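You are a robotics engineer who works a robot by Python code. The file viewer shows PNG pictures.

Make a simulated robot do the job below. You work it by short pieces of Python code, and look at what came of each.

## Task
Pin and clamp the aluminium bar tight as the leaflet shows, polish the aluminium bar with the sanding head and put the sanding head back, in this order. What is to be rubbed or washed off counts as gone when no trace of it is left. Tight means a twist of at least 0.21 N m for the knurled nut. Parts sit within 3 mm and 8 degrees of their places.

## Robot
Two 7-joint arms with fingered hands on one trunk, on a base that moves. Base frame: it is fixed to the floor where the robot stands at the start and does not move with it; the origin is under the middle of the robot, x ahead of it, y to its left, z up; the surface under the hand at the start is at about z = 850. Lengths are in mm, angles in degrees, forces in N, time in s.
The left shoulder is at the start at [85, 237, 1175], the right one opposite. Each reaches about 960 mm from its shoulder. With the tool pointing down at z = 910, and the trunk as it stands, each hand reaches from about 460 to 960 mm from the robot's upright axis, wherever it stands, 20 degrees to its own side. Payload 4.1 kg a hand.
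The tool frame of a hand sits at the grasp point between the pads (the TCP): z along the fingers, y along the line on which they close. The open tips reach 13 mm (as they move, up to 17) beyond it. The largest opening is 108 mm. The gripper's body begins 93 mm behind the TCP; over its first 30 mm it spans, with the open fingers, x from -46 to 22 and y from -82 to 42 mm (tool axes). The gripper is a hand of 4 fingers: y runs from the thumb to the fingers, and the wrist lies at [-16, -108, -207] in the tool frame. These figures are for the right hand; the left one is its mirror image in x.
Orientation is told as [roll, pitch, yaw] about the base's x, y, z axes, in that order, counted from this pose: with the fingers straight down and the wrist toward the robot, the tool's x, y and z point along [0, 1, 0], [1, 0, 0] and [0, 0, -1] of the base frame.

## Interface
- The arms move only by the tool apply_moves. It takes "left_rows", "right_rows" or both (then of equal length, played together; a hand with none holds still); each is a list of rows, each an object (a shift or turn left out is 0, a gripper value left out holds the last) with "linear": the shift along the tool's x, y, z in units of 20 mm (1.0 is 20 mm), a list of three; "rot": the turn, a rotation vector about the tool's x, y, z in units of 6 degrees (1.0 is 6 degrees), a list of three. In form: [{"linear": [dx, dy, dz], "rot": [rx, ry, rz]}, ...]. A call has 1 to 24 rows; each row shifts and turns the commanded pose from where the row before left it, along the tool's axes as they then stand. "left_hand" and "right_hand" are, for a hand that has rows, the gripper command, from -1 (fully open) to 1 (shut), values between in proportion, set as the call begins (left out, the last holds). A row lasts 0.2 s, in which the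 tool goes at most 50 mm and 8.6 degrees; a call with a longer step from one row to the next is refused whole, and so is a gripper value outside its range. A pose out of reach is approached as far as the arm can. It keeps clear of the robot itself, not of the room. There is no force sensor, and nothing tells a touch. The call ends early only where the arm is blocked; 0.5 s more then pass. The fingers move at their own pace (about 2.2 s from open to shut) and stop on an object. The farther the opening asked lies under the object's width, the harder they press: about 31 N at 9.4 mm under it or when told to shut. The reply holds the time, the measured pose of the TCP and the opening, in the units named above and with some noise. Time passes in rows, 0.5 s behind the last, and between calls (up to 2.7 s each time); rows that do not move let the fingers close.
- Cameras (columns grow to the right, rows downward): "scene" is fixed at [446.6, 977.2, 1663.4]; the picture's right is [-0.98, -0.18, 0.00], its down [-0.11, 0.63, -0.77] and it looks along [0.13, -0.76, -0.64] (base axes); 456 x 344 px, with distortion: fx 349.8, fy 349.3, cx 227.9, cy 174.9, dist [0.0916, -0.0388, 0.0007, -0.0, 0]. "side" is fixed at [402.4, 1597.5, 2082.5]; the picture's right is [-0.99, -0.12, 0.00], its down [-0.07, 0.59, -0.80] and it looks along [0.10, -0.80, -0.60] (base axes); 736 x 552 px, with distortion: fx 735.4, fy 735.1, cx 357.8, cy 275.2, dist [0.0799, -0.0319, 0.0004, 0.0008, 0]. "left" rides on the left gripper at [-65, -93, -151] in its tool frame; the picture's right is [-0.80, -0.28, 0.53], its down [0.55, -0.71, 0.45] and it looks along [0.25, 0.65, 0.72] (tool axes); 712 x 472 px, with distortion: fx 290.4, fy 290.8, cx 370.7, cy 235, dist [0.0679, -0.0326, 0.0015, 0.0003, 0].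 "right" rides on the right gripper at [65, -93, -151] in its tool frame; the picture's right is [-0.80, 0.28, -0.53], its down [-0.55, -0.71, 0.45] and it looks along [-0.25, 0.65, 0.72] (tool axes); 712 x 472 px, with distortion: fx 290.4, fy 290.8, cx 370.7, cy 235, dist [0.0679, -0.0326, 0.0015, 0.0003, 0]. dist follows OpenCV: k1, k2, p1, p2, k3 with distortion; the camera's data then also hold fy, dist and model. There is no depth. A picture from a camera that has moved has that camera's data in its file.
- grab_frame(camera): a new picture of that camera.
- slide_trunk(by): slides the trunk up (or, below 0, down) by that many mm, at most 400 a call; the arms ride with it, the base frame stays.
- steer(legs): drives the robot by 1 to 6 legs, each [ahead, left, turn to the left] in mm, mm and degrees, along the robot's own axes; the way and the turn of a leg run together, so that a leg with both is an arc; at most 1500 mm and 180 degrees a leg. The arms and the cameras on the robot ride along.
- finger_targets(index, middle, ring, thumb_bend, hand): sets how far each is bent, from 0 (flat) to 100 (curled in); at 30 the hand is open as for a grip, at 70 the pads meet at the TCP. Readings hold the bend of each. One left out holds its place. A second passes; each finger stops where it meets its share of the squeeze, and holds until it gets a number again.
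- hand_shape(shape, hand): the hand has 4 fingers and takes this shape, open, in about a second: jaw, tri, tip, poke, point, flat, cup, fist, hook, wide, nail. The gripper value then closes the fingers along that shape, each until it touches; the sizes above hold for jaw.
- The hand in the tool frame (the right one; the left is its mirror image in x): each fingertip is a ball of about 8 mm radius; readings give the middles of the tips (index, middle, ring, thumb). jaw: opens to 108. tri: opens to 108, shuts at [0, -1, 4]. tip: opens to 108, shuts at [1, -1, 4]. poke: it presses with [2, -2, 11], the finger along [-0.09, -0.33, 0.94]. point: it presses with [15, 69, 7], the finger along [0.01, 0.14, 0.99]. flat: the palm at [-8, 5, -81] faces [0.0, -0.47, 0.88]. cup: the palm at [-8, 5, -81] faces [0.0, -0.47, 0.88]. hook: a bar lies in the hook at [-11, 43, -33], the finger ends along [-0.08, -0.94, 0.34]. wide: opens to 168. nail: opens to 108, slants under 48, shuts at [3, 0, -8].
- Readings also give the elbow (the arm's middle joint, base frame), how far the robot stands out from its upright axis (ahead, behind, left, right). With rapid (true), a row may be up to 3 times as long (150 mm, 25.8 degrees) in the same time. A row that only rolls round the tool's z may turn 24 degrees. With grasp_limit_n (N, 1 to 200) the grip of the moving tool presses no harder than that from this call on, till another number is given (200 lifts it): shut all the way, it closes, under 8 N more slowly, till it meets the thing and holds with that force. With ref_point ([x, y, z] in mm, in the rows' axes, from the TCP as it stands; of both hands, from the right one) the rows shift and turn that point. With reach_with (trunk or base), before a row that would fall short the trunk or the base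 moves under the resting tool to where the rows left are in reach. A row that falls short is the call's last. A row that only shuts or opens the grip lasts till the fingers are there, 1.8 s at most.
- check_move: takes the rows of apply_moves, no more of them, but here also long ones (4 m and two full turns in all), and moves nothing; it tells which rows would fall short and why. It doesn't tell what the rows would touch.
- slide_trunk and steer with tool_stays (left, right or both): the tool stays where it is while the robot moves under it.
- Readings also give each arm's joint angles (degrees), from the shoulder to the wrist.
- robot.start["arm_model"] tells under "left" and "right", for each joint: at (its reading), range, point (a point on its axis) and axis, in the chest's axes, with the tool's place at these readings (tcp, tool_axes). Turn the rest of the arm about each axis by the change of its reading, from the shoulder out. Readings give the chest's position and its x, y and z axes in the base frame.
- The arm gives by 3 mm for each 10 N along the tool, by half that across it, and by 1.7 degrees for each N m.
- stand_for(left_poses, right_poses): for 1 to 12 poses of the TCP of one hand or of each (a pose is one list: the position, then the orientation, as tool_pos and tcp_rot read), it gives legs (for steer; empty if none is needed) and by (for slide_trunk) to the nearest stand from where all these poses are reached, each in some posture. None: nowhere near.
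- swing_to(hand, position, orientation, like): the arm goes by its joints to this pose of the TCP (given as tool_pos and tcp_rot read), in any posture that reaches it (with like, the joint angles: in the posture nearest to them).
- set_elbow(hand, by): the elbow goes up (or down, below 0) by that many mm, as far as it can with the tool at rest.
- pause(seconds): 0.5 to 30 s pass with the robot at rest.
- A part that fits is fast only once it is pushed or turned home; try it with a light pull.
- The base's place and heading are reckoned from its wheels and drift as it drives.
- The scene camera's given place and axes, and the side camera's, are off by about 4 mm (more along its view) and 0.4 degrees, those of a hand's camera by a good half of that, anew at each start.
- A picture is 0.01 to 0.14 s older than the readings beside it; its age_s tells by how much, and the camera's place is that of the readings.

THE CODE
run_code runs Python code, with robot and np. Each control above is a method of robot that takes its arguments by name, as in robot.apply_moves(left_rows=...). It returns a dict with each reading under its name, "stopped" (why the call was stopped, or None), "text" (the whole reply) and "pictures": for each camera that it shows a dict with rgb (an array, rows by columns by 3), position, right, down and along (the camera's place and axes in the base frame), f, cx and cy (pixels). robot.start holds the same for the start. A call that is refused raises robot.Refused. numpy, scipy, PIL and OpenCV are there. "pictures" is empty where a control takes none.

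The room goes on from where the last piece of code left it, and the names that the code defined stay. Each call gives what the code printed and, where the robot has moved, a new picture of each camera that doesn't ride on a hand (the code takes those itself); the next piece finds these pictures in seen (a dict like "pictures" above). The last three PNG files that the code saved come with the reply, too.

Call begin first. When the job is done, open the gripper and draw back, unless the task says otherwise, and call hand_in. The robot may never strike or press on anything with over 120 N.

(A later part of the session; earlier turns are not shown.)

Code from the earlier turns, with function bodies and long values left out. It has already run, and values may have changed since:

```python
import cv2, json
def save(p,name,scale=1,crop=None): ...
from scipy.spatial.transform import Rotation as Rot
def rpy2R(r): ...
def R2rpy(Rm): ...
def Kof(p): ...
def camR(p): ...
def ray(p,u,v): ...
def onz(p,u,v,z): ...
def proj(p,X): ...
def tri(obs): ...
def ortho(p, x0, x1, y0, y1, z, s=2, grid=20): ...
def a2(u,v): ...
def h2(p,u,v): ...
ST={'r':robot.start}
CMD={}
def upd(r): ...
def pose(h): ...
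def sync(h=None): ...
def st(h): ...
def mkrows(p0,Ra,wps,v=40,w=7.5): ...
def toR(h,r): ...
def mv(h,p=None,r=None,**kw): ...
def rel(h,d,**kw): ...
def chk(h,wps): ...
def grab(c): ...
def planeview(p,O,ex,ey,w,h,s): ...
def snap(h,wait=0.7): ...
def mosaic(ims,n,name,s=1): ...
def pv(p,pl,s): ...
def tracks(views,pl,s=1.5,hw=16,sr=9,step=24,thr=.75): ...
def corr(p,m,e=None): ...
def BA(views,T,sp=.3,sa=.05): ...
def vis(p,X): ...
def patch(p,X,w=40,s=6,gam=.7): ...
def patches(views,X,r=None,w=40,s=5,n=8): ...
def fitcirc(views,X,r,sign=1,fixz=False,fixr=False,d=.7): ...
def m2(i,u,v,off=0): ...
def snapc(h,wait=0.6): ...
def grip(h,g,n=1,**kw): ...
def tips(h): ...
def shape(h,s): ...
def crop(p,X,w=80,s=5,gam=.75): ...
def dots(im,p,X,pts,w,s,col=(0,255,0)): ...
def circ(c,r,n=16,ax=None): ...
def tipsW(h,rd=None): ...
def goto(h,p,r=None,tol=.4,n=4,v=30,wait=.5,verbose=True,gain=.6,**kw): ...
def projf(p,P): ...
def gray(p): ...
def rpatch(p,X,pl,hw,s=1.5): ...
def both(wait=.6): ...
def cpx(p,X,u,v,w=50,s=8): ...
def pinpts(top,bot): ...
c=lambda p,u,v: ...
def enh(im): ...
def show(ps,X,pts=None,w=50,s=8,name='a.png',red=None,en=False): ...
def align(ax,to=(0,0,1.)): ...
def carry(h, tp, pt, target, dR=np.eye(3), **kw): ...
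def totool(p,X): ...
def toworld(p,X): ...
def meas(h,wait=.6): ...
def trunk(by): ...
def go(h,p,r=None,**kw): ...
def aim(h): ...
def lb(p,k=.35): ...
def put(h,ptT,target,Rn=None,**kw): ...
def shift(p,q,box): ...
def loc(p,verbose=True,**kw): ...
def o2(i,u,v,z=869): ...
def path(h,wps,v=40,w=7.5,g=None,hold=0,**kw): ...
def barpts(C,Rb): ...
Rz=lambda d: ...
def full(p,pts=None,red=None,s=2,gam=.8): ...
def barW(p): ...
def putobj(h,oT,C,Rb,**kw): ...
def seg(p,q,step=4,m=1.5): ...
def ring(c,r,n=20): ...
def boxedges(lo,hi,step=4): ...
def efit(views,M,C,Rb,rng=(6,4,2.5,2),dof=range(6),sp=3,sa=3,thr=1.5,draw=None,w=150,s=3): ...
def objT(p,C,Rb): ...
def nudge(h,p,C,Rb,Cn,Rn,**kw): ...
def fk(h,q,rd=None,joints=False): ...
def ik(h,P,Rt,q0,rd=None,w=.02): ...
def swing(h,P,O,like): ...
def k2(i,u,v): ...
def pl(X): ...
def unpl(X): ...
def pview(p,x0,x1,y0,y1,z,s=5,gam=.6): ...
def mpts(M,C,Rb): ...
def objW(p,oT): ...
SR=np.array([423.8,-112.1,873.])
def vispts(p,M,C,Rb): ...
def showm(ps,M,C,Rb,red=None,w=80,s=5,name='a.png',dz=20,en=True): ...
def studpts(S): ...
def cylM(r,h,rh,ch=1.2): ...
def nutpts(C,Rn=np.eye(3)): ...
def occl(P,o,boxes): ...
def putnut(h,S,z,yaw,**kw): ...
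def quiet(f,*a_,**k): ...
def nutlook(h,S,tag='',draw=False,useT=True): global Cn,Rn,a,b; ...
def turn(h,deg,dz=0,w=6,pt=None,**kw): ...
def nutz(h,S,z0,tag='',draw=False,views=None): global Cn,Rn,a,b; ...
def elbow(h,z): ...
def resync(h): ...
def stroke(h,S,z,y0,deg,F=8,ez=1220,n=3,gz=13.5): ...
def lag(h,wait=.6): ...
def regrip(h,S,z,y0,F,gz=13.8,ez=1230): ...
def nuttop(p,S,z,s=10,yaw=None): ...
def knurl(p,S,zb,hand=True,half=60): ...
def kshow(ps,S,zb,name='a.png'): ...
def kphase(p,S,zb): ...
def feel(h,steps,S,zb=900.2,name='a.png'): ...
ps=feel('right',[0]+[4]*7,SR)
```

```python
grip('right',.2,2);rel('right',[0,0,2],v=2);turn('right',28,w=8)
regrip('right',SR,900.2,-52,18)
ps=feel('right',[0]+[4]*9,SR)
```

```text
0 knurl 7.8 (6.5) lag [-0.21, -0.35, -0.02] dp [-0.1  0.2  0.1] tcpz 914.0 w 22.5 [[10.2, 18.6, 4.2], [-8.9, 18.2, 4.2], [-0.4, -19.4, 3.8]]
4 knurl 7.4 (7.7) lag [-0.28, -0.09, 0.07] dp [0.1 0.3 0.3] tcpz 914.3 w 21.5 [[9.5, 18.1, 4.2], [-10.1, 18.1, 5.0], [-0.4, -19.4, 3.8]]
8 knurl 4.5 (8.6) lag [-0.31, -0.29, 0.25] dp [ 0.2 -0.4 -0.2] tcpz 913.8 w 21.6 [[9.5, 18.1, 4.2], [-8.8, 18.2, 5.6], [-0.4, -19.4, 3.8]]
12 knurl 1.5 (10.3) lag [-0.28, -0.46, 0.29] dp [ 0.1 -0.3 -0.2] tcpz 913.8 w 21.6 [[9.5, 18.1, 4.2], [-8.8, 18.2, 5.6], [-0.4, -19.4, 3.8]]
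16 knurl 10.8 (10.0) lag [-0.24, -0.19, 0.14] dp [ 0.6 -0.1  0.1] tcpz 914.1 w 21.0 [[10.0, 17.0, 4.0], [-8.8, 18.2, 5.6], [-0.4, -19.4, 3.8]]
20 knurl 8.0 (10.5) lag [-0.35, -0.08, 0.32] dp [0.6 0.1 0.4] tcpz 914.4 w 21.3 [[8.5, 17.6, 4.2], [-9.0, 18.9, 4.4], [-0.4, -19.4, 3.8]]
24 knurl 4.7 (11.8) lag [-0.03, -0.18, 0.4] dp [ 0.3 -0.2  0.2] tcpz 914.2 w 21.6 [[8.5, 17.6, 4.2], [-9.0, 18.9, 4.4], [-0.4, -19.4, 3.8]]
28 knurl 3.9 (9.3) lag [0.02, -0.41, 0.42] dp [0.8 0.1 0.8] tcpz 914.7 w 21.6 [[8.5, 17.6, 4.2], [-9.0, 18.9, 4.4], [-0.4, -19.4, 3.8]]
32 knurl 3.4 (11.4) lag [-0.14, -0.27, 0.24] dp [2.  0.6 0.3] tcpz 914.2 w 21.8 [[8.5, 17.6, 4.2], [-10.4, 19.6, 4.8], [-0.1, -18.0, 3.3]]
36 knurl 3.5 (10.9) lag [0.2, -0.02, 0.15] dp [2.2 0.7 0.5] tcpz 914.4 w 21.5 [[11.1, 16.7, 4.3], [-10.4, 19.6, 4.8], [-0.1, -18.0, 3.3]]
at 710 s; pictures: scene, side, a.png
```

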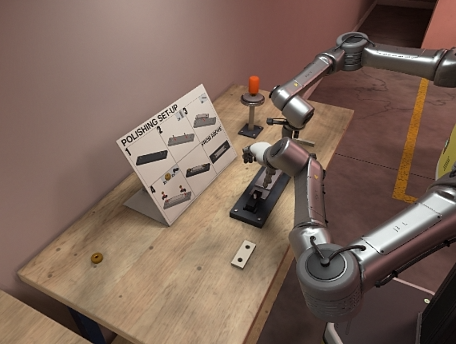

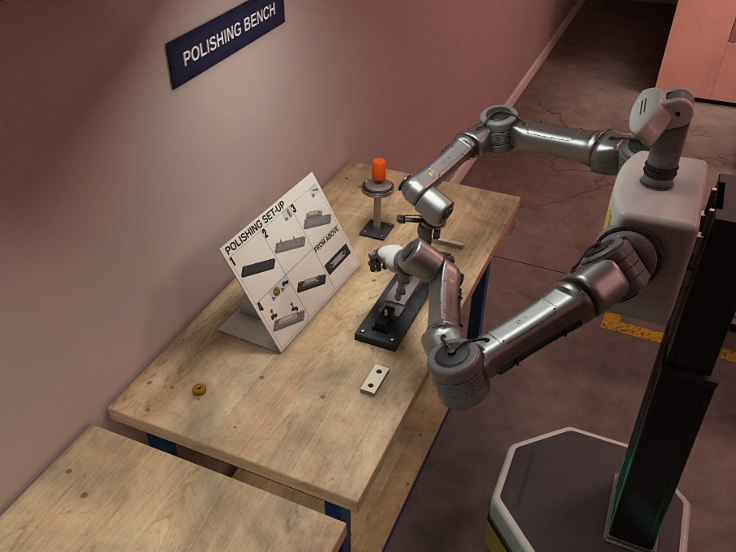

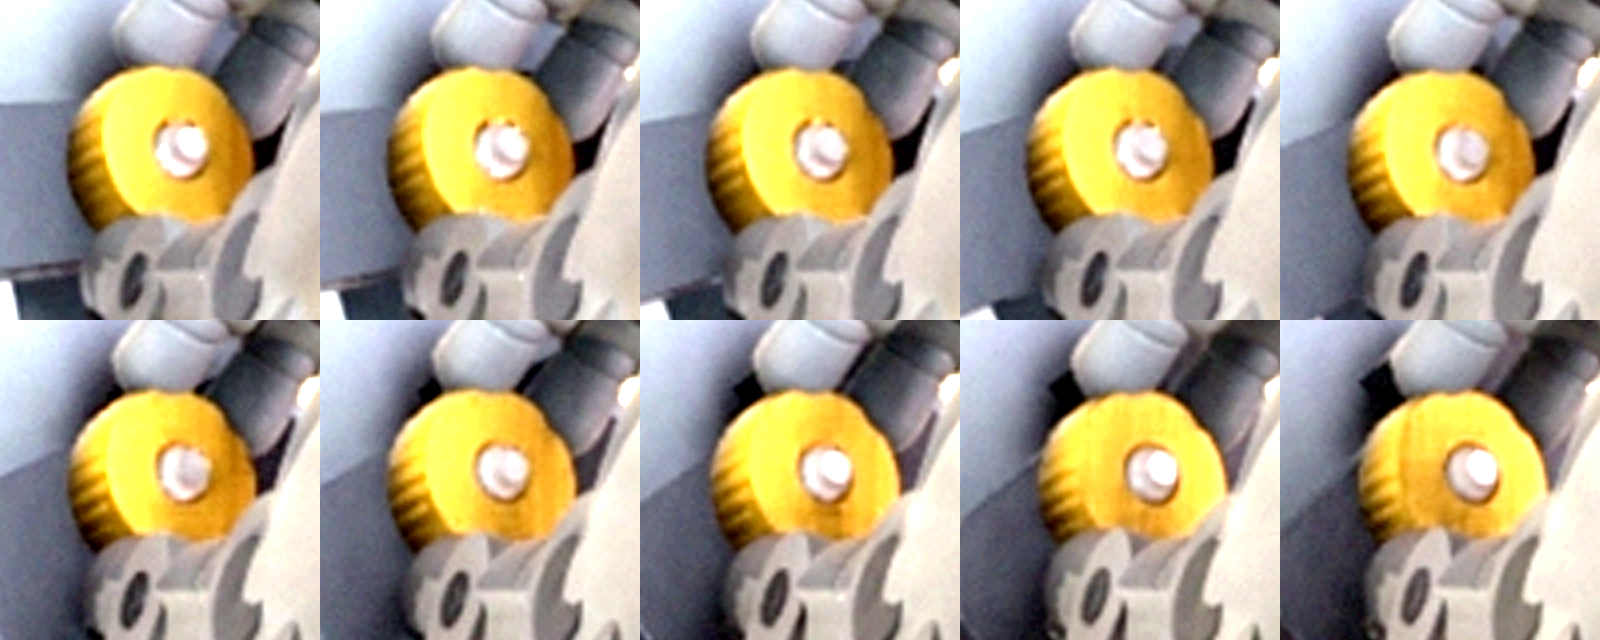

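```python
def avgpose(h,n=3):
    ps_=[quiet(meas,h,.5) for i in range(n)];return np.mean([p['tp'] for p in ps_],0),Rot.from_matrix([p['tR'] for p in ps_]).mean()
def springback(h):
    p0,r0=avgpose(h);q0=np.array(ST['r'][h+'_joint angles']);grip(h,.2,2);p1,r1=avgpose(h);d=(r0*r1.inv()).as_rotvec(degrees=True)
    print('loaded-free: rot',d.round(3).tolist(),'pos',(p0-p1).round(2).tolist(),'-> torque',round(d[2]/1.7,2),'dq',q0-np.array(ST['r'][h+'_joint angles']))
springback('right')
rel('right',[0,0,2],v=2);turn('right',36,w=8)
regrip('right',SR,899.9,-52,200)
ps=feel('right',[0]+[4]*11,SR)
springback('right')
```

```text
loaded-free: rot [-0.018, 0.035, 0.224] pos [0.27, -0.15, 0.82] -> torque 0.13 dq [ 0.1  0.1  0.   0.1  0.  -0.1 -0.3]
0 knurl 4.0 (6.0) lag [0.23, -0.16, -0.01] dp [-0.3 -0.2  0. ] tcpz 913.4 w 19.1 [[10.1, 17.7, 4.5], [-10.4, 17.5, 3.8], [-1.2, -19.6, 1.6]]
4 knurl 3.0 (7.7) lag [0.19, -0.1, 0.28] dp [-0.2 -0.3  0. ] tcpz 913.4 w 18.5 [[10.3, 16.6, 3.9], [-10.4, 17.5, 3.8], [-1.2, -19.6, 1.6]]
8 knurl 1.0 (9.1) lag [0.24, -0.03, 0.43] dp [-0.1 -0.4  0.2] tcpz 913.5 w 18.4 [[10.3, 16.6, 3.9], [-10.4, 17.5, 3.8], [-1.2, -19.6, 1.6]]
12 knurl 11.0 (9.9) lag [0.37, 0.17, 0.31] dp [-1.1 -0.9  0.3] tcpz 913.6 w 17.7 [[12.8, 16.0, 4.1], [-11.1, 15.5, 4.3], [-1.2, -19.6, 1.6]]
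16 knurl 8.7 (10.9) lag [0.05, 0.31, -0.04] dp [-1.3 -1.6  1.2] tcpz 914.6 w 17.7 [[9.7, 16.8, 3.5], [-7.3, 17.3, 4.1], [-1.4, -19.7, 4.2]]
20 knurl 8.1 (11.1) lag [0.16, 0.06, 0.05] dp [-1.3 -1.5  0.7] tcpz 914.1 w 17.8 [[9.7, 16.8, 3.5], [-7.3, 17.3, 4.1], [-1.4, -19.7, 4.2]]
24 knurl 7.3 (12.3) lag [0.3, 0.17, 0.41] dp [-1.5 -1.5  1.3] tcpz 914.6 w 17.7 [[11.3, 17.1, 4.0], [-7.3, 17.3, 4.1], [-1.4, -19.7, 4.2]]
28 knurl 6.0 (10.6) lag [0.73, 0.32, 0.49] dp [ 0.6 -0.8  1.8] tcpz 915.2 w 18.6 [[9.9, 16.6, 3.7], [-11.7, 17.1, 4.7], [-1.7, -19.4, 2.9]]
32 knurl 3.1 (11.1) lag [0.61, -0.17, 0.6] dp [ 1.5 -0.1  1.2] tcpz 914.6 w 18.8 [[9.1, 17.5, 3.8], [-11.2, 17.0, 5.0], [-1.7, -19.4, 2.9]]
36 knurl 4.2 (10.4) lag [0.39, -0.14, 0.01] dp [ 1.5 -0.8  2.5] tcpz 915.9 w 19.2 [[8.3, 15.8, 3.9], [-7.8, 17.1, 3.3], [-1.7, -19.4, 2.9]]
40 knurl 3.9 (10.1) lag [0.11, -0.39, 0.01] dp [ 2.5 -0.6  6.5] tcpz 919.9 w 17.0 [[9.3, 11.8, 3.7], [-10.8, 16.6, 4.6], [1.0, -12.2, 0.7]]
44 knurl 4.4 (9.1) lag [0.1, -0.34, -0.41] dp [ 1.5 -0.6  6. ] tcpz 919.4 w 16.4 [[10.3, 11.5, 2.8], [-9.8, 17.3, 4.0], [1.0, -12.2, 0.7]]
loaded-free: rot [-0.409, -0.235, -0.323] pos [0.69, 0.01, 5.11] -> torque -0.19 dq [ 0.4  0.   0.1 -0.1  0.1  0.4  0. ]
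at 744 s; pictures: scene, side, a.png
```

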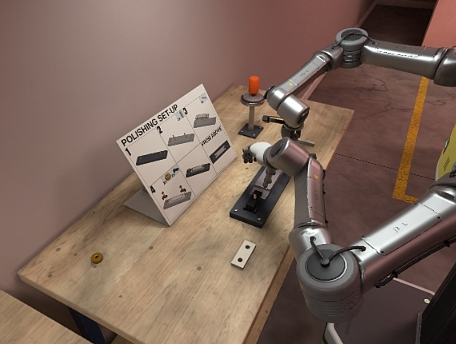

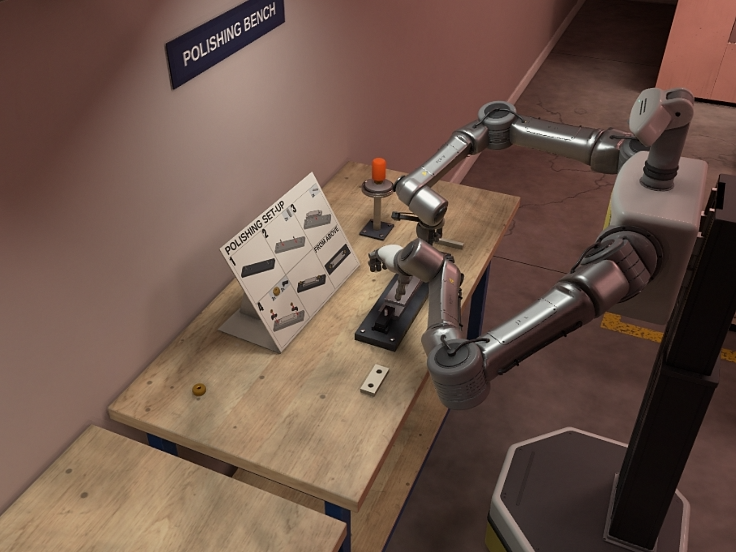

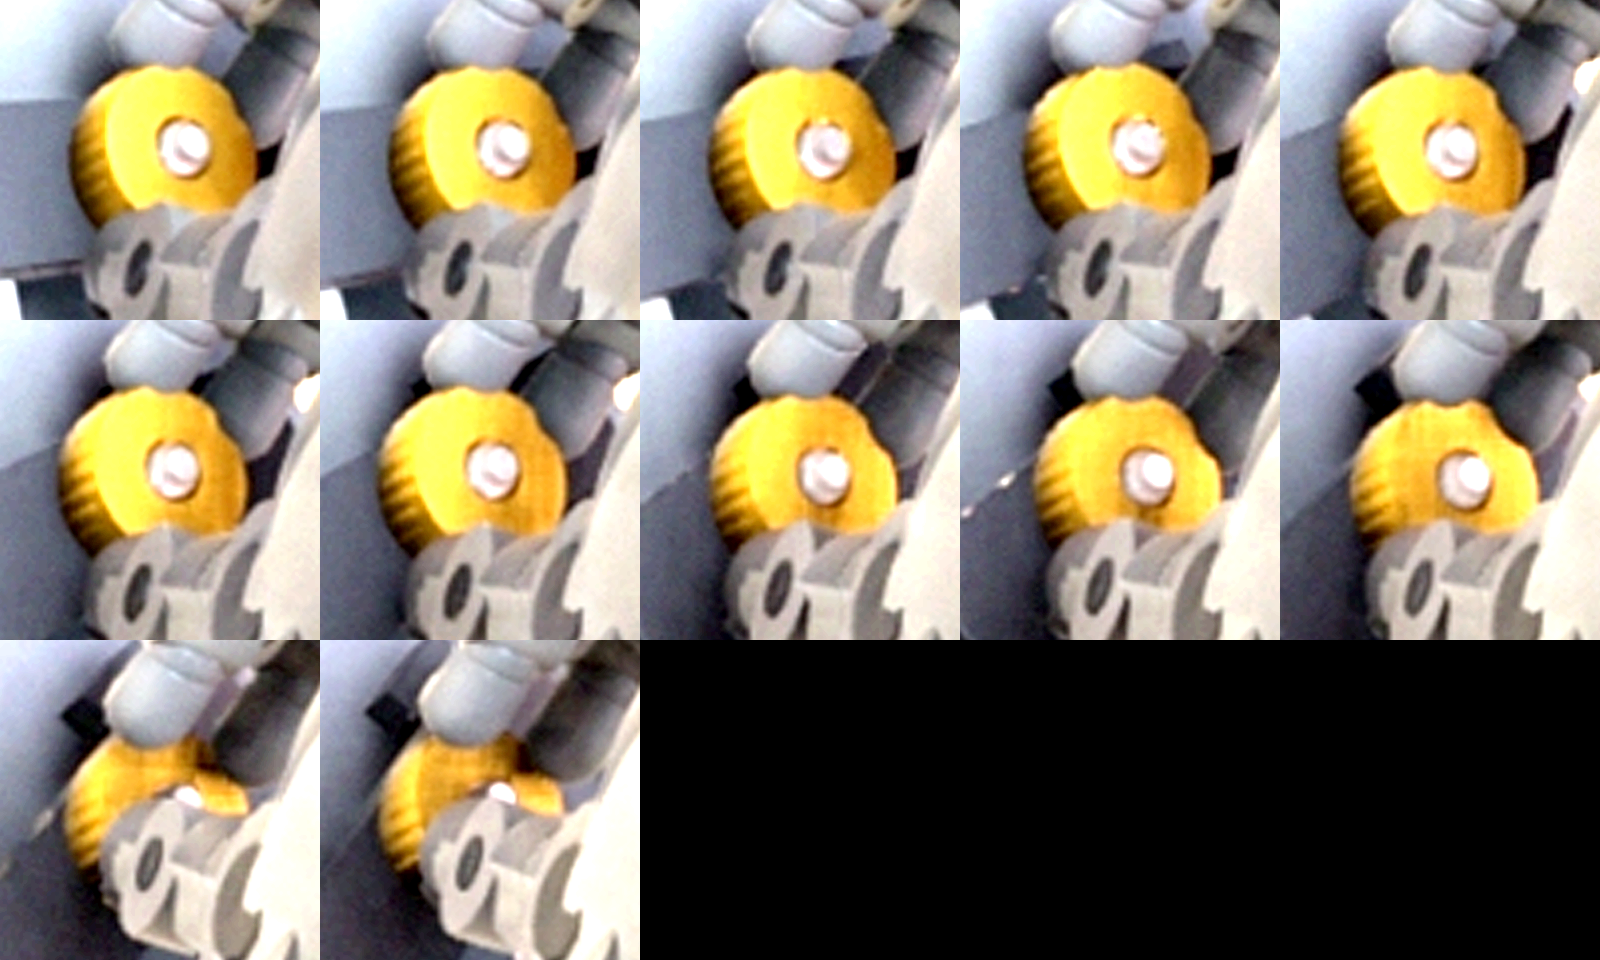

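```python
rel('right',[0,0,3],v=2);turn('right',30,w=8)
p=quiet(meas,'right');print('knurl ref',kphase(p,SR,900.2),R2rpy(p['tR']))
turn('right',60,w=8)
regrip('right',SR,900.2,-6,200,gz=11.0)
ps=feel('right',[0]+[4]*4,SR)
springback('right')
rel('right',[0,0,5],v=2);turn('right',-44,w=8)
p=quiet(meas,'right');print('knurl',kphase(p,SR,900.2),R2rpy(p['tR']))
```

```text
knurl ref (np.float64(3.9843069504782624), np.float64(11.754939299148168)) [ -0.1   0.  -66.1]
0 knurl 8.8 (1.7) lag [-0.4, -0.08, -0.47] dp [-0.1 -0.6  0.4] tcpz 911.4 w 16.9 [[8.8, 17.7, 4.1], [-9.4, 15.0, 3.1], [-0.4, -14.6, 2.2]]
4 knurl 9.2 (2.9) lag [-0.08, -0.02, -0.11] dp [-0.1 -0.4  0.7] tcpz 911.7 w 16.2 [[10.6, 16.4, 4.8], [-9.1, 16.5, 2.3], [-0.4, -14.6, 2.2]]
8 knurl 9.1 (2.6) lag [0.03, -0.06, 0.64] dp [-0.  -0.3  0.7] tcpz 911.7 w 16.6 [[9.7, 14.8, 3.1], [-7.8, 16.5, 4.0], [-0.4, -14.6, 2.2]]
12 knurl 8.1 (2.1) lag [-0.36, 0.15, 0.16] dp [-0.1  1.8  1.1] tcpz 912.1 w 16.3 [[9.9, 14.8, 2.5], [-8.8, 16.8, 3.6], [-0.4, -14.6, 2.2]]
16 knurl 7.7 (0.6) lag [-0.66, 0.21, 0.64] dp [-0.   1.6  1.1] tcpz 912.1 w 16.4 [[11.1, 14.0, 4.1], [-9.5, 17.5, 4.5], [-0.4, -14.6, 2.2]]
loaded-free: rot [-0.754, 0.126, 0.477] pos [-0.54, -0.6, 0.4] -> torque 0.28 dq [ 0.3 -0.2 -0.3  0.   0.   0.4 -0.5]
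knurl (np.float64(4.171835912472486), np.float64(10.017370056667772)) [  0.3   0.2 -65.7]
at 771 s; pictures: scene, side, a.png
```

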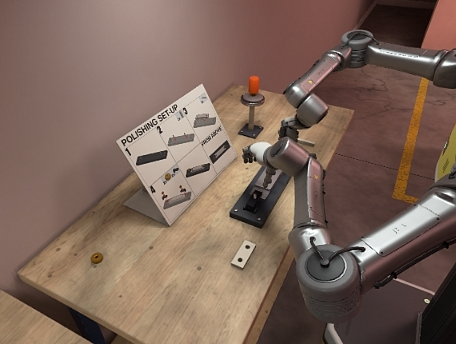

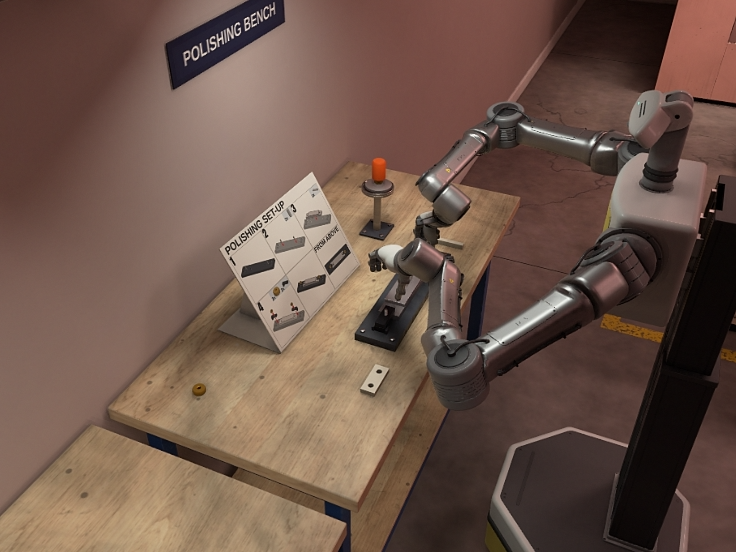

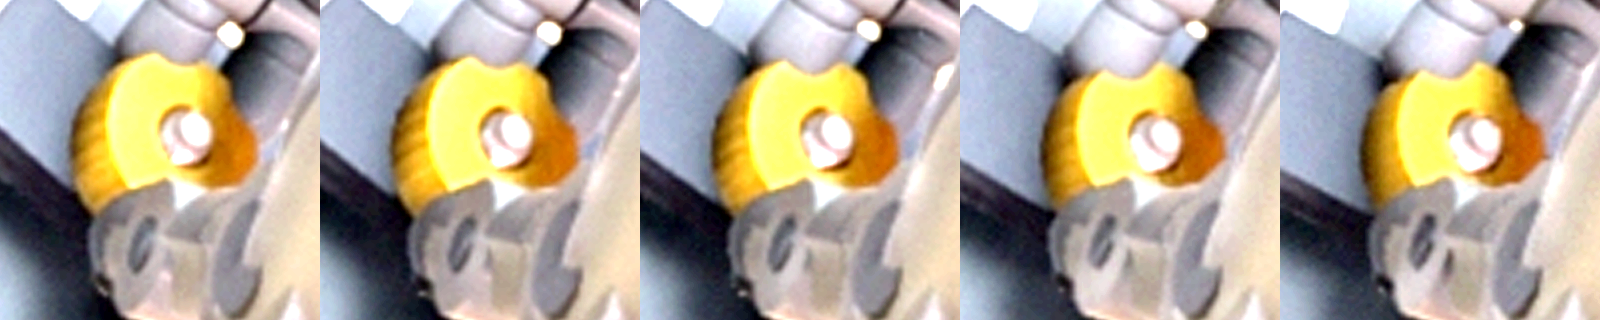

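```python
def kread(h,S,zb=900.2,n=2):
    v=[kphase(quiet(meas,h,.5),S,zb) for i in range(n)];return [(round(float(x_),1),round(float(y_),1)) for x_,y_ in v]
for k in range(2):
    turn('right',62,w=8)
    regrip('right',SR,900.2,-4,200,gz=11.5)
    p0,e0=lag('right')
    turn('right',-24,w=8);p,e=lag('right',0);print('lag0',e0.round(2).tolist(),'lag',e.round(2).tolist(),p['tp']-CMD['right'][0]);tips('right')
    springback('right')
    rel('right',[0,0,5],v=2);turn('right',-38,w=8);print('knurl',kread('right',SR))
```

```text
lag0 [-0.05, -0.14, -0.38] lag [0.14, -0.16, 0.51] [0.4 2.1 0.2]
right w 15.7 bend [66.0, 64.0, 100.0, 63.0] tips [[10.1, 12.5, 4.1], [-11.0, 16.7, 4.0], [-27.3, -4.4, -71.1], [0.2, -15.3, 2.4]]
loaded-free: rot [-0.375, -0.06, -0.022] pos [0.44, 1.4, 0.07] -> torque -0.01 dq [ 0.  -0.2 -0.1  0.  -0.2  0.2  0.1]
knurl [(5.9, 8.0), (5.9, 8.3)]
lag0 [-0.2, 0.07, 0.03] lag [-0.26, -0.14, 0.59] [-0.   0.6  0.9]
right w 16.4 bend [66.0, 65.0, 100.0, 62.0] tips [[10.9, 13.0, 4.3], [-14.2, 14.5, 3.5], [-26.3, -4.7, -70.7], [0.4, -15.9, 1.9]]
loaded-free: rot [-0.037, -0.084, -0.055] pos [-0.75, -1.34, -0.11] -> torque -0.03 dq [ 0.   0.2  0.   0.2 -0.1 -0.1 -0.1]
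knurl [(2.3, 8.4), (2.8, 8.8)]
at 805 s; pictures: scene, side
```

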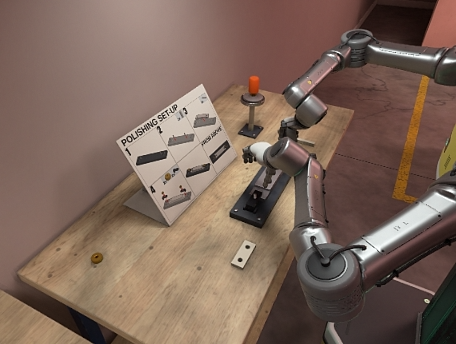

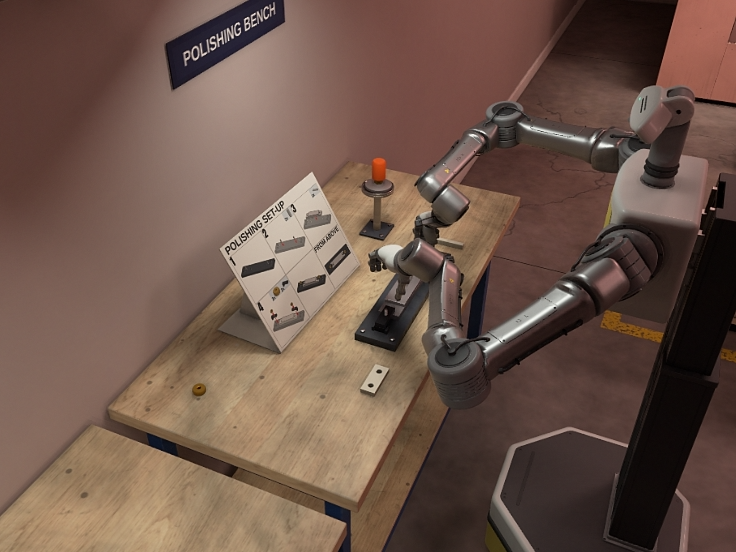

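```python
turn('right',66,w=8)
elbow('right',1230);resync('right')
Rn_=rpy2R([0,0,0]);tgt=np.array([SR[0],SR[1],911.7])-Rn_@[.1,1.0,0]
go('right',tgt+[0,0,4],Rn_,v=3);p=meas('right');quiet(lb,p,.8)
print('free');ps0=feel('right',[0]+[4]*9,SR,name='b.png')
turn('right',36,w=8);go('right',tgt,Rn_,v=3)
grip('right',1,2,grasp_limit_n=200);upd(robot.pause(seconds=.8))
print('grip');ps=feel('right',[0]+[4]*9,SR)
springback('right')
rel('right',[0,0,5],v=2);turn('right',-30,w=8);print('knurl',kread('right',SR))
```

```text
free
0 knurl 5.4 (1.3) lag [-0.22, 0.13, -0.17] dp [-0.3 -0.9 -0.2] tcpz 915.5 w 44.7 [[10.2, 29.0, 3.8], [-9.8, 29.9, 3.9], [-2.1, -30.2, 3.2]]
4 knurl 3.9 (0.7) lag [-0.05, -0.2, 0.24] dp [ 0.  -0.7 -0.6] tcpz 915.1 w 44.7 [[10.2, 29.0, 3.8], [-9.8, 29.9, 3.9], [-2.1, -30.2, 3.2]]
8 knurl 6.1 (2.1) lag [-0.04, -0.17, -0.03] dp [ 0.2  0.2 -0.5] tcpz 915.2 w 44.7 [[10.2, 29.0, 3.8], [-9.8, 29.9, 3.9], [-2.1, -30.2, 3.2]]
12 knurl 5.9 (2.1) lag [-0.06, 0.02, 0.22] dp [-0.6 -0.3  0.1] tcpz 915.8 w 44.7 [[10.2, 29.0, 3.8], [-9.8, 29.9, 3.9], [-2.1, -30.2, 3.2]]
16 knurl 6.4 (2.7) lag [0.0, 0.21, 0.06] dp [-0.3 -0.2 -0.2] tcpz 915.5 w 44.7 [[10.2, 29.0, 3.8], [-9.8, 29.9, 3.9], [-2.1, -30.2, 3.2]]
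20 knurl 5.9 (2.1) lag [0.17, 0.02, 0.13] dp [ 0.2 -0.3  1.1] tcpz 916.8 w 44.7 [[10.2, 29.0, 3.8], [-9.8, 29.9, 3.9], [-2.1, -30.2, 3.2]]
24 knurl 6.8 (3.0) lag [-0.11, 0.05, 0.04] dp [0.4 0.3 0.4] tcpz 916.1 w 44.7 [[10.2, 29.0, 3.8], [-9.8, 29.9, 3.9], [-2.1, -30.2, 3.2]]
28 knurl 5.7 (2.7) lag [-0.13, 0.21, 0.34] dp [0.3 0.2 0.8] tcpz 916.5 w 44.7 [[10.2, 29.0, 3.8], [-9.8, 29.9, 3.9], [-2.1, -30.2, 3.2]]
32 knurl 4.6 (0.5) lag [-0.1, 0.33, 0.11] dp [1.3 0.4 0.8] tcpz 916.5 w 44.7 [[10.2, 29.0, 3.8], [-9.8, 29.9, 3.9], [-2.1, -30.2, 3.2]]
36 knurl 3.6 (1.1) lag [-0.03, 0.12, 0.22] dp [1.6 1.4 1.5] tcpz 917.2 w 44.7 [[10.2, 29.0, 3.8], [-9.8, 29.9, 3.9], [-2.1, -30.2, 3.2]]
grip
0 knurl 5.9 (1.4) lag [0.04, 0.3, 0.23] dp [0.6 0.  1.3] tcpz 913.1 w 19.1 [[10.8, 15.3, 4.3], [-11.2, 17.6, 3.6], [-0.4, -19.6, 2.6]]
4 knurl 4.1 (1.4) lag [0.1, 0.03, 0.3] dp [ 0.5 -0.1  1.4] tcpz 913.2 w 18.9 [[10.8, 15.3, 4.3], [-10.0, 16.7, 4.2], [-0.4, -19.6, 2.6]]
8 knurl 4.8 (2.1) lag [0.09, 0.13, 0.39] dp [0.6 0.6 1.4] tcpz 913.2 w 18.5 [[10.8, 15.3, 4.3], [-9.2, 16.9, 4.0], [-0.4, -19.6, 2.6]]
12 knurl 4.5 (2.0) lag [0.11, -0.04, 0.43] dp [1.1 0.7 0.8] tcpz 912.6 w 18.7 [[8.9, 14.9, 4.7], [-8.9, 18.7, 4.4], [-1.6, -20.7, 3.1]]
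16 knurl 4.1 (1.8) lag [0.03, -0.08, 0.44] dp [1.1 0.5 0.9] tcpz 912.8 w 18.2 [[9.8, 15.2, 4.3], [-8.4, 18.1, 4.1], [-1.6, -20.7, 3.1]]
20 knurl 2.9 (1.9) lag [-0.12, -0.07, 0.32] dp [1.6 1.7 1. ] tcpz 912.8 w 17.9 [[11.8, 13.2, 4.0], [-6.7, 17.5, 3.5], [-0.5, -19.9, 2.4]]
24 knurl 4.5 (1.8) lag [-0.15, -0.16, 0.56] dp [1.3 2.6 1.2] tcpz 913.0 w 19.0 [[9.4, 14.3, 4.2], [-10.0, 18.0, 4.4], [-0.9, -19.7, 1.5]]
28 knurl 5.3 (1.0) lag [-0.18, -0.17, 0.72] dp [1.2 2.  1.1] tcpz 912.9 w 18.8 [[10.9, 14.3, 4.4], [-8.4, 19.1, 4.7], [-0.9, -19.7, 1.5]]
32 knurl 9.1 (0.7) lag [-0.24, -0.16, 0.45] dp [1.1 3.  1.1] tcpz 912.9 w 18.5 [[9.4, 13.8, 3.2], [-12.8, 18.1, 3.6], [-0.6, -18.7, 2.0]]
36 knurl 9.3 (0.2) lag [0.28, -0.15, 0.25] dp [1.9 5.2 3.9] tcpz 915.7 w 11.1 [[10.7, 7.2, 2.9], [-3.4, 19.4, 6.6], [1.1, -11.1, 0.2]]
loaded-free: rot [0.552, -0.381, 0.451] pos [2.12, 5.66, 2.73] -> torque 0.27 dq [ 0.1  0.1  0.3  0.3 -0.1 -0.6  0. ]
knurl [(0.2, 9.6), (0.4, 10.8)]
at 850 s; pictures: scene, side, b.png, a.png
```

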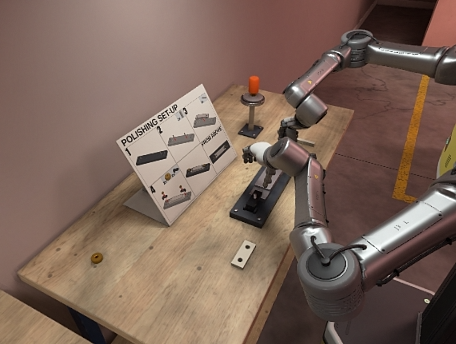

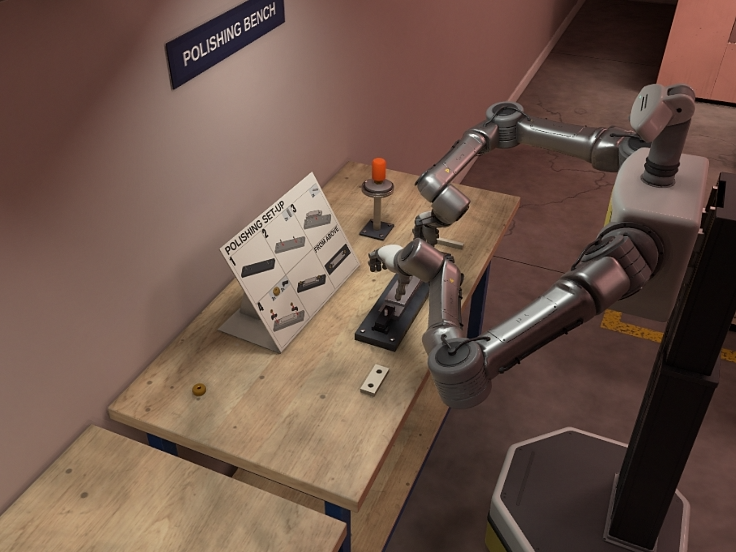

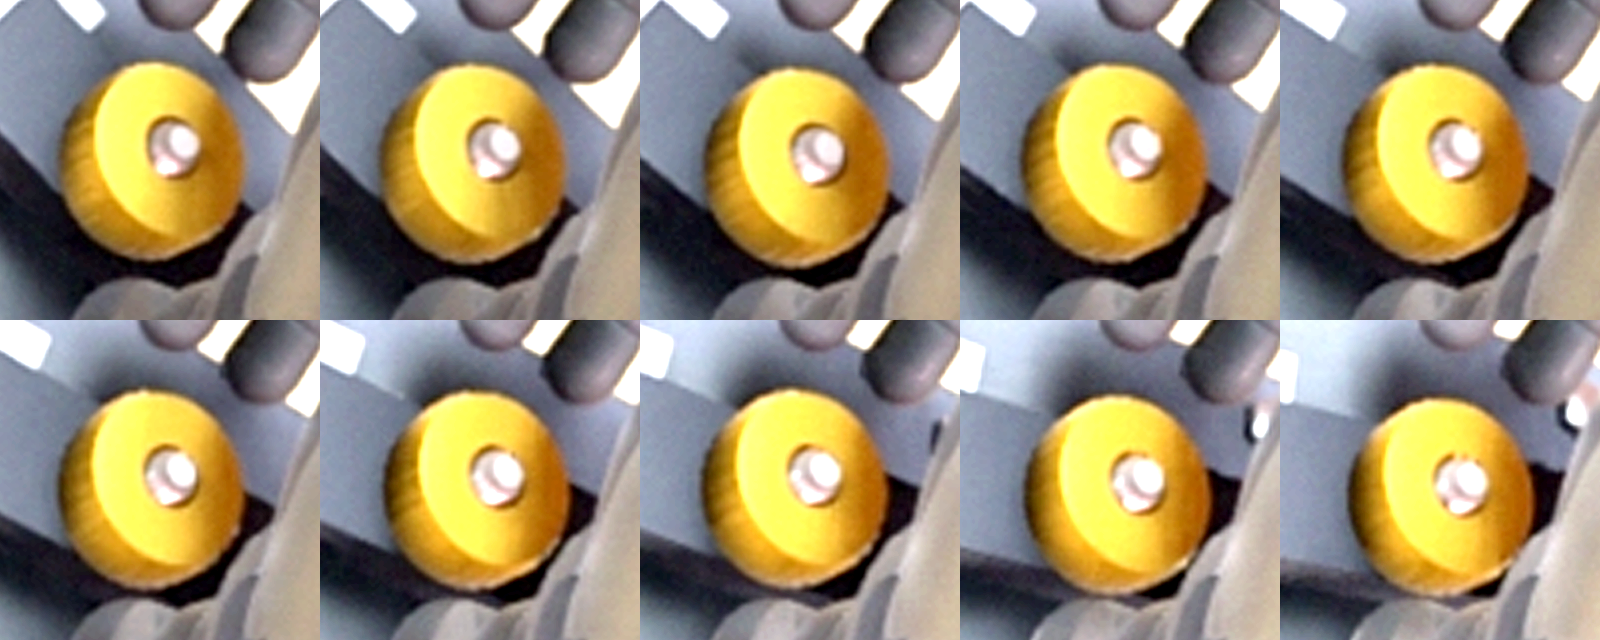

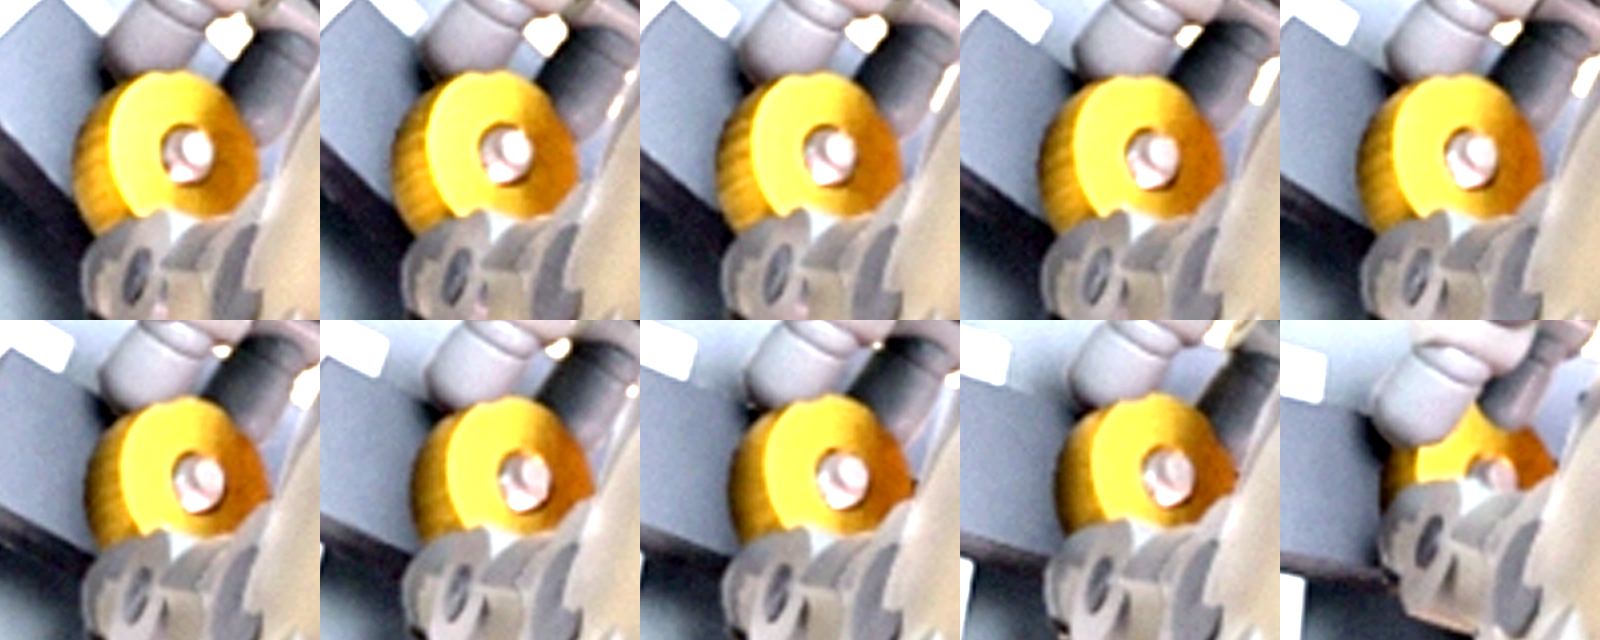

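```python
turn('right',49,w=8)
regrip('right',SR,900.2,-17,8,gz=11.0)
p0,r0=avgpose('right',2);c0=CMD['right'][0].copy();tips('right')
for i in range(7):
    rel('right',[0,0,1.2],v=1.2);p=quiet(meas,'right',.3);print('cmd dz',(CMD['right'][0]-c0)[2].round(1),'true dz',(p['tp']-p0).round(2).tolist(),[ST['r']['right_fingertips'][k][2] for k in(0,1,3)],ST['r']['right_gripper_width'])
springback('right')
rel('right',[0,0,2],v=2);turn('right',-49,w=8);print('knurl',kread('right',SR));nutz('right',SR,900.4,views='r',draw=True)
```

```text
right w 20.8 bend [62.0, 62.0, 100.0, 61.0] tips [[10.2, 18.2, 5.2], [-10.0, 17.5, 4.2], [-27.3, -4.9, -70.2], [-0.9, -21.1, 3.2]]
Traceback (most recent call last):
  File "code64", line 4, in quiet
    with contextlib.redirect_stdout(io.StringIO()): return f(*a_,**k)
                                                           ~^^^^^^^^^
  File "code24", line 6, in meas
    p=loc(snapc(h,wait),verbose=False);return p
          ~~~~~^^^^^^^^
  File "code14", line 3, in snapc
    p=corr(snap(h,wait),MOUNT[h]);p['nomask']=True;return p
           ~~~~^^^^^^^^
  File "code9", line 3, in snap
    if wait: upd(robot.pause(seconds=wait))
                 ~~~~~~~~~~~^^^^^^^^^^^^^^
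Refused: 0.3 is not a number from 0.5 to 30
at 859 s; pictures: scene, side
```

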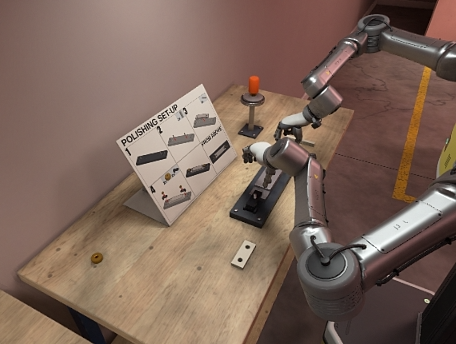

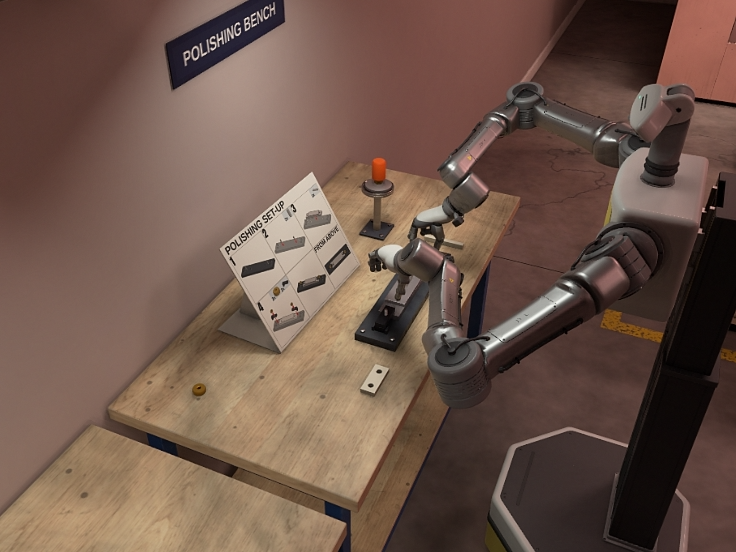

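```python
for i in range(7):
    if i: rel('right',[0,0,1.2],v=1.2)
    p=quiet(meas,'right',.5);print('cmd dz',(CMD['right'][0]-c0)[2].round(1),'true dz',(p['tp']-p0).round(2).tolist(),[ST['r']['right_fingertips'][k][2] for k in(0,1,3)],ST['r']['right_gripper_width'])
springback('right')
rel('right',[0,0,2],v=2);turn('right',-49,w=8);print('knurl',kread('right',SR));nutz('right',SR,900.4,views='r',draw=True)
```

```text
cmd dz 1.2 true dz [-0.32, 0.02, 0.32] [5.0, 4.2, 3.2] 20.6
cmd dz 2.4 true dz [-0.26, -0.29, 0.39] [5.1, 4.7, 3.2] 20.6
cmd dz 3.6 true dz [-0.41, -0.15, 0.64] [5.1, 4.7, 3.2] 21.1
cmd dz 4.8 true dz [-0.14, -0.11, 0.98] [5.0, 4.7, 3.2] 21.0
cmd dz 6.0 true dz [-0.25, 0.24, 2.52] [5.0, 4.7, 3.2] 21.8
cmd dz 7.2 true dz [-0.1, 0.47, 3.38] [5.0, 4.7, 3.2] 21.5
cmd dz 8.4 true dz [-0.41, 0.04, 4.61] [5.0, 4.7, 3.2] 21.9
loaded-free: rot [0.078, 0.101, 0.077] pos [-0.04, -0.24, -3.34] -> torque 0.05 dq [-0.2 -0.1 -0.1  0.  -0.2  0.   0.1]
knurl [(0.7, 9.5), (0.8, 9.2)]
 nutz 901.75 inhand [-1.2  1.4 18.7] tcp [ 424.2 -110.4  920.4] t-cmd [ 1.  -0.3 -0.7] yaw cmd -66.0 rot err [0.15, -0.22, 0.29] w 42.4
at 876 s; pictures: scene, side, a.png
```

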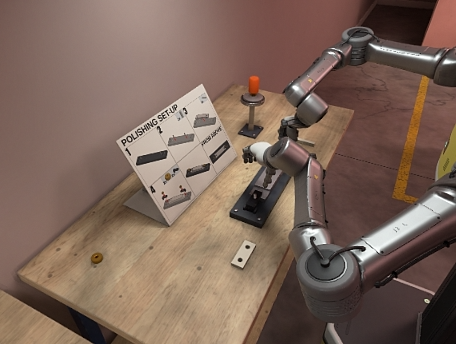

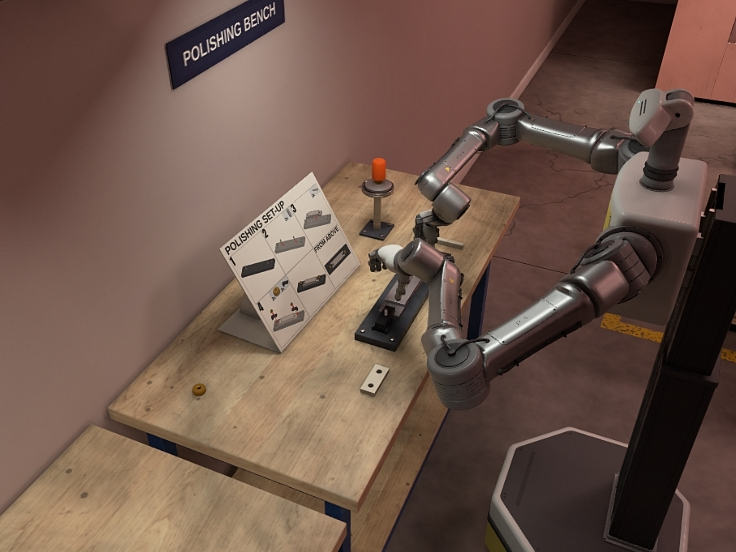

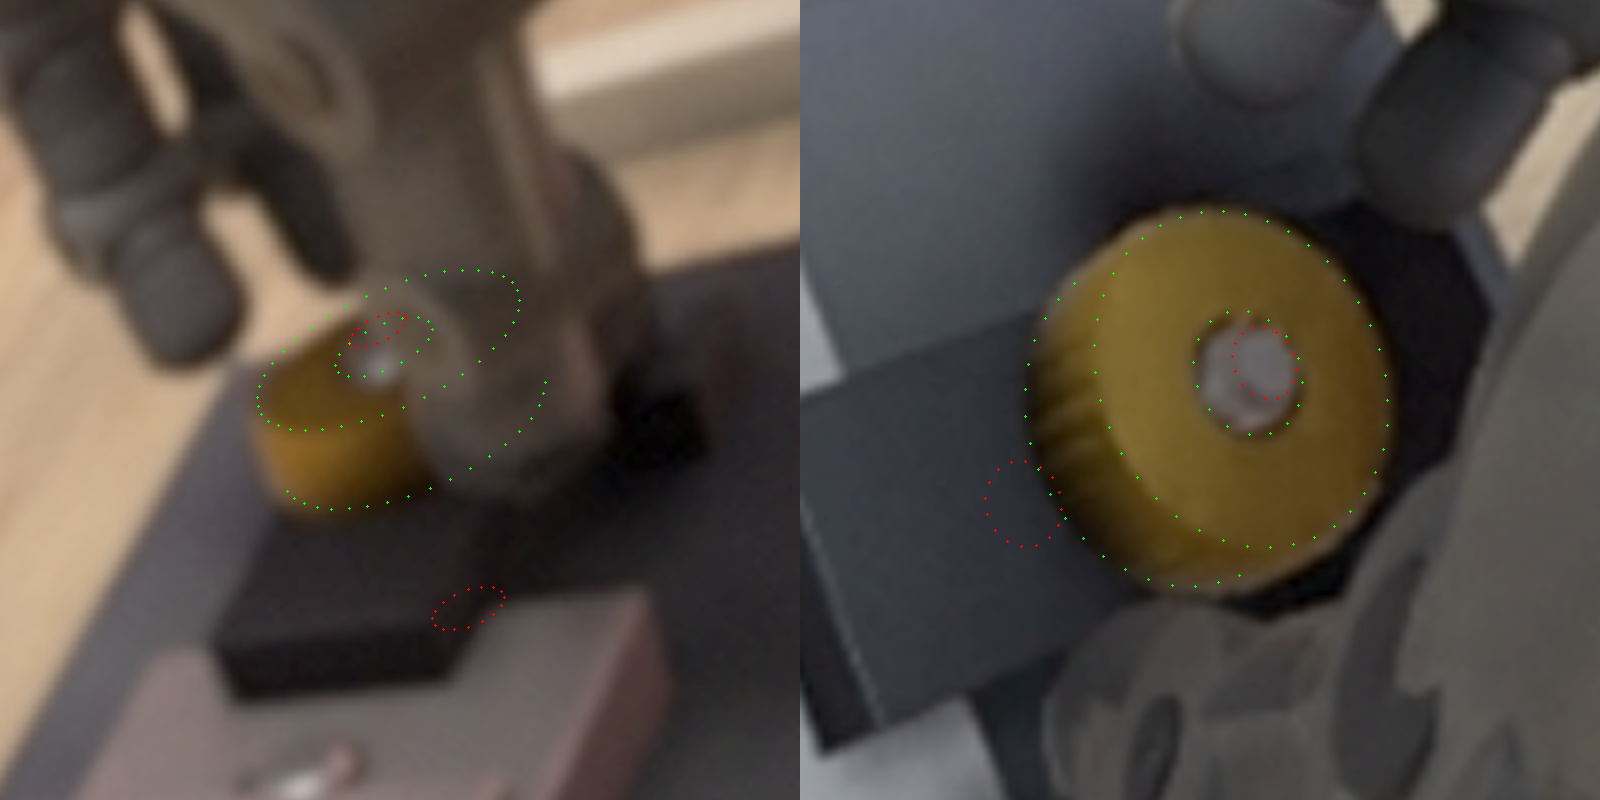

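```python
rel('right',[0,0,60],v=15)
go('left',[560,400,1050],[0,0,-17])
go('right',[360,-150,1080],[0,0,-17])
st('left');st('right');print(ST['r']['chest position'])
print(robot.stand_for(left_poses=[[919,434,864,0,0,-5],[919,434,960,0,0,-5]])['text'])
rd=dict(ST['r']);H_=Rz(-16.7)
for f,l,dz in[(100,100,-90),(120,120,-60),(120,150,-90),(130,200,-90)]:
    rd['chest position']=np.array(ST['r']['chest position'])+H_@[f,l,dz]
    for yaw in(0,-17):
        q,e=ik('left',np.array([919,434,864.]),rpy2R([0,0,yaw]),np.array(ST['r']['left_joint angles']),rd);print(f,l,dz,yaw,q,round(e,1),fk('left',q,rd,True)[2][3])
```

```text
left t 881.1 pos [559.8, 402.8, 1050.1] rot [-0.3, 0.0, -17.0] w 84.5 bend [39.0, 39.0, 39.0, 38.0] | cmd [ 564.2  402.3 1049.5] [  0.   0. -17.] 
   q [47.2, 99.0, -47.5, 128.5, 68.1, -56.4, 54.9] elb [217.7, 694.3, 1271.7]
right t 881.1 pos [360.4, -149.7, 1077.7] rot [-0.4, -0.3, -16.7] w 42.8 bend [53.0, 54.0, 95.0, 53.0] | cmd [ 360.1 -149.3 1079.5] [  0.   0. -17.] 
   q [97.2, 70.4, -77.7, 122.4, -107.5, 76.4, -102.8] elb [80.8, -413.4, 1334.3]
[-103.8, 159.7, 1190.3]
legs: [[150.0, 225.0, 0.0]]
by: 0.0
100 100 -90 0 [ 62.9  60.9 -61.5  75.   56.6 -59.8  51. ] 0.0 [ 506.   607.6 1067.9]
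100 100 -90 -17 [ 62.3  61.8 -58.9  72.3  68.3 -53.7  27.1] 0.0 [ 503.1  613.3 1069.9]
120 120 -60 0 [ 58.8  61.7 -61.4  81.4  51.8 -59.9  57.2] 0.0 [ 521.3  633.4 1081.4]
120 120 -60 -17 [ 58.5  63.2 -59.9  79.5  63.2 -51.8  34.5] 0.0 [ 517.1  641.7 1086.5]
120 150 -90 0 [ 61.6  61.4 -61.3  84.9  52.1 -64.5  59.8] 0.0 [ 536.1  655.  1064. ]
120 150 -90 -17 [ 61.1  63.2 -59.8  83.3  62.2 -55.9  38.4] 0.0 [ 530.6  665.5 1068.5]
130 200 -90 0 [ 62.1  59.5 -62.   90.3  49.  -68.8  66.1] 0.0 [ 565.3  688.9 1059.3]
130 200 -90 -17 [ 61.3  61.9 -60.7  89.4  57.3 -59.1  46.4] 0.0 [ 558.5  702.8 1064.3]
at 881 s; pictures: scene, side
```

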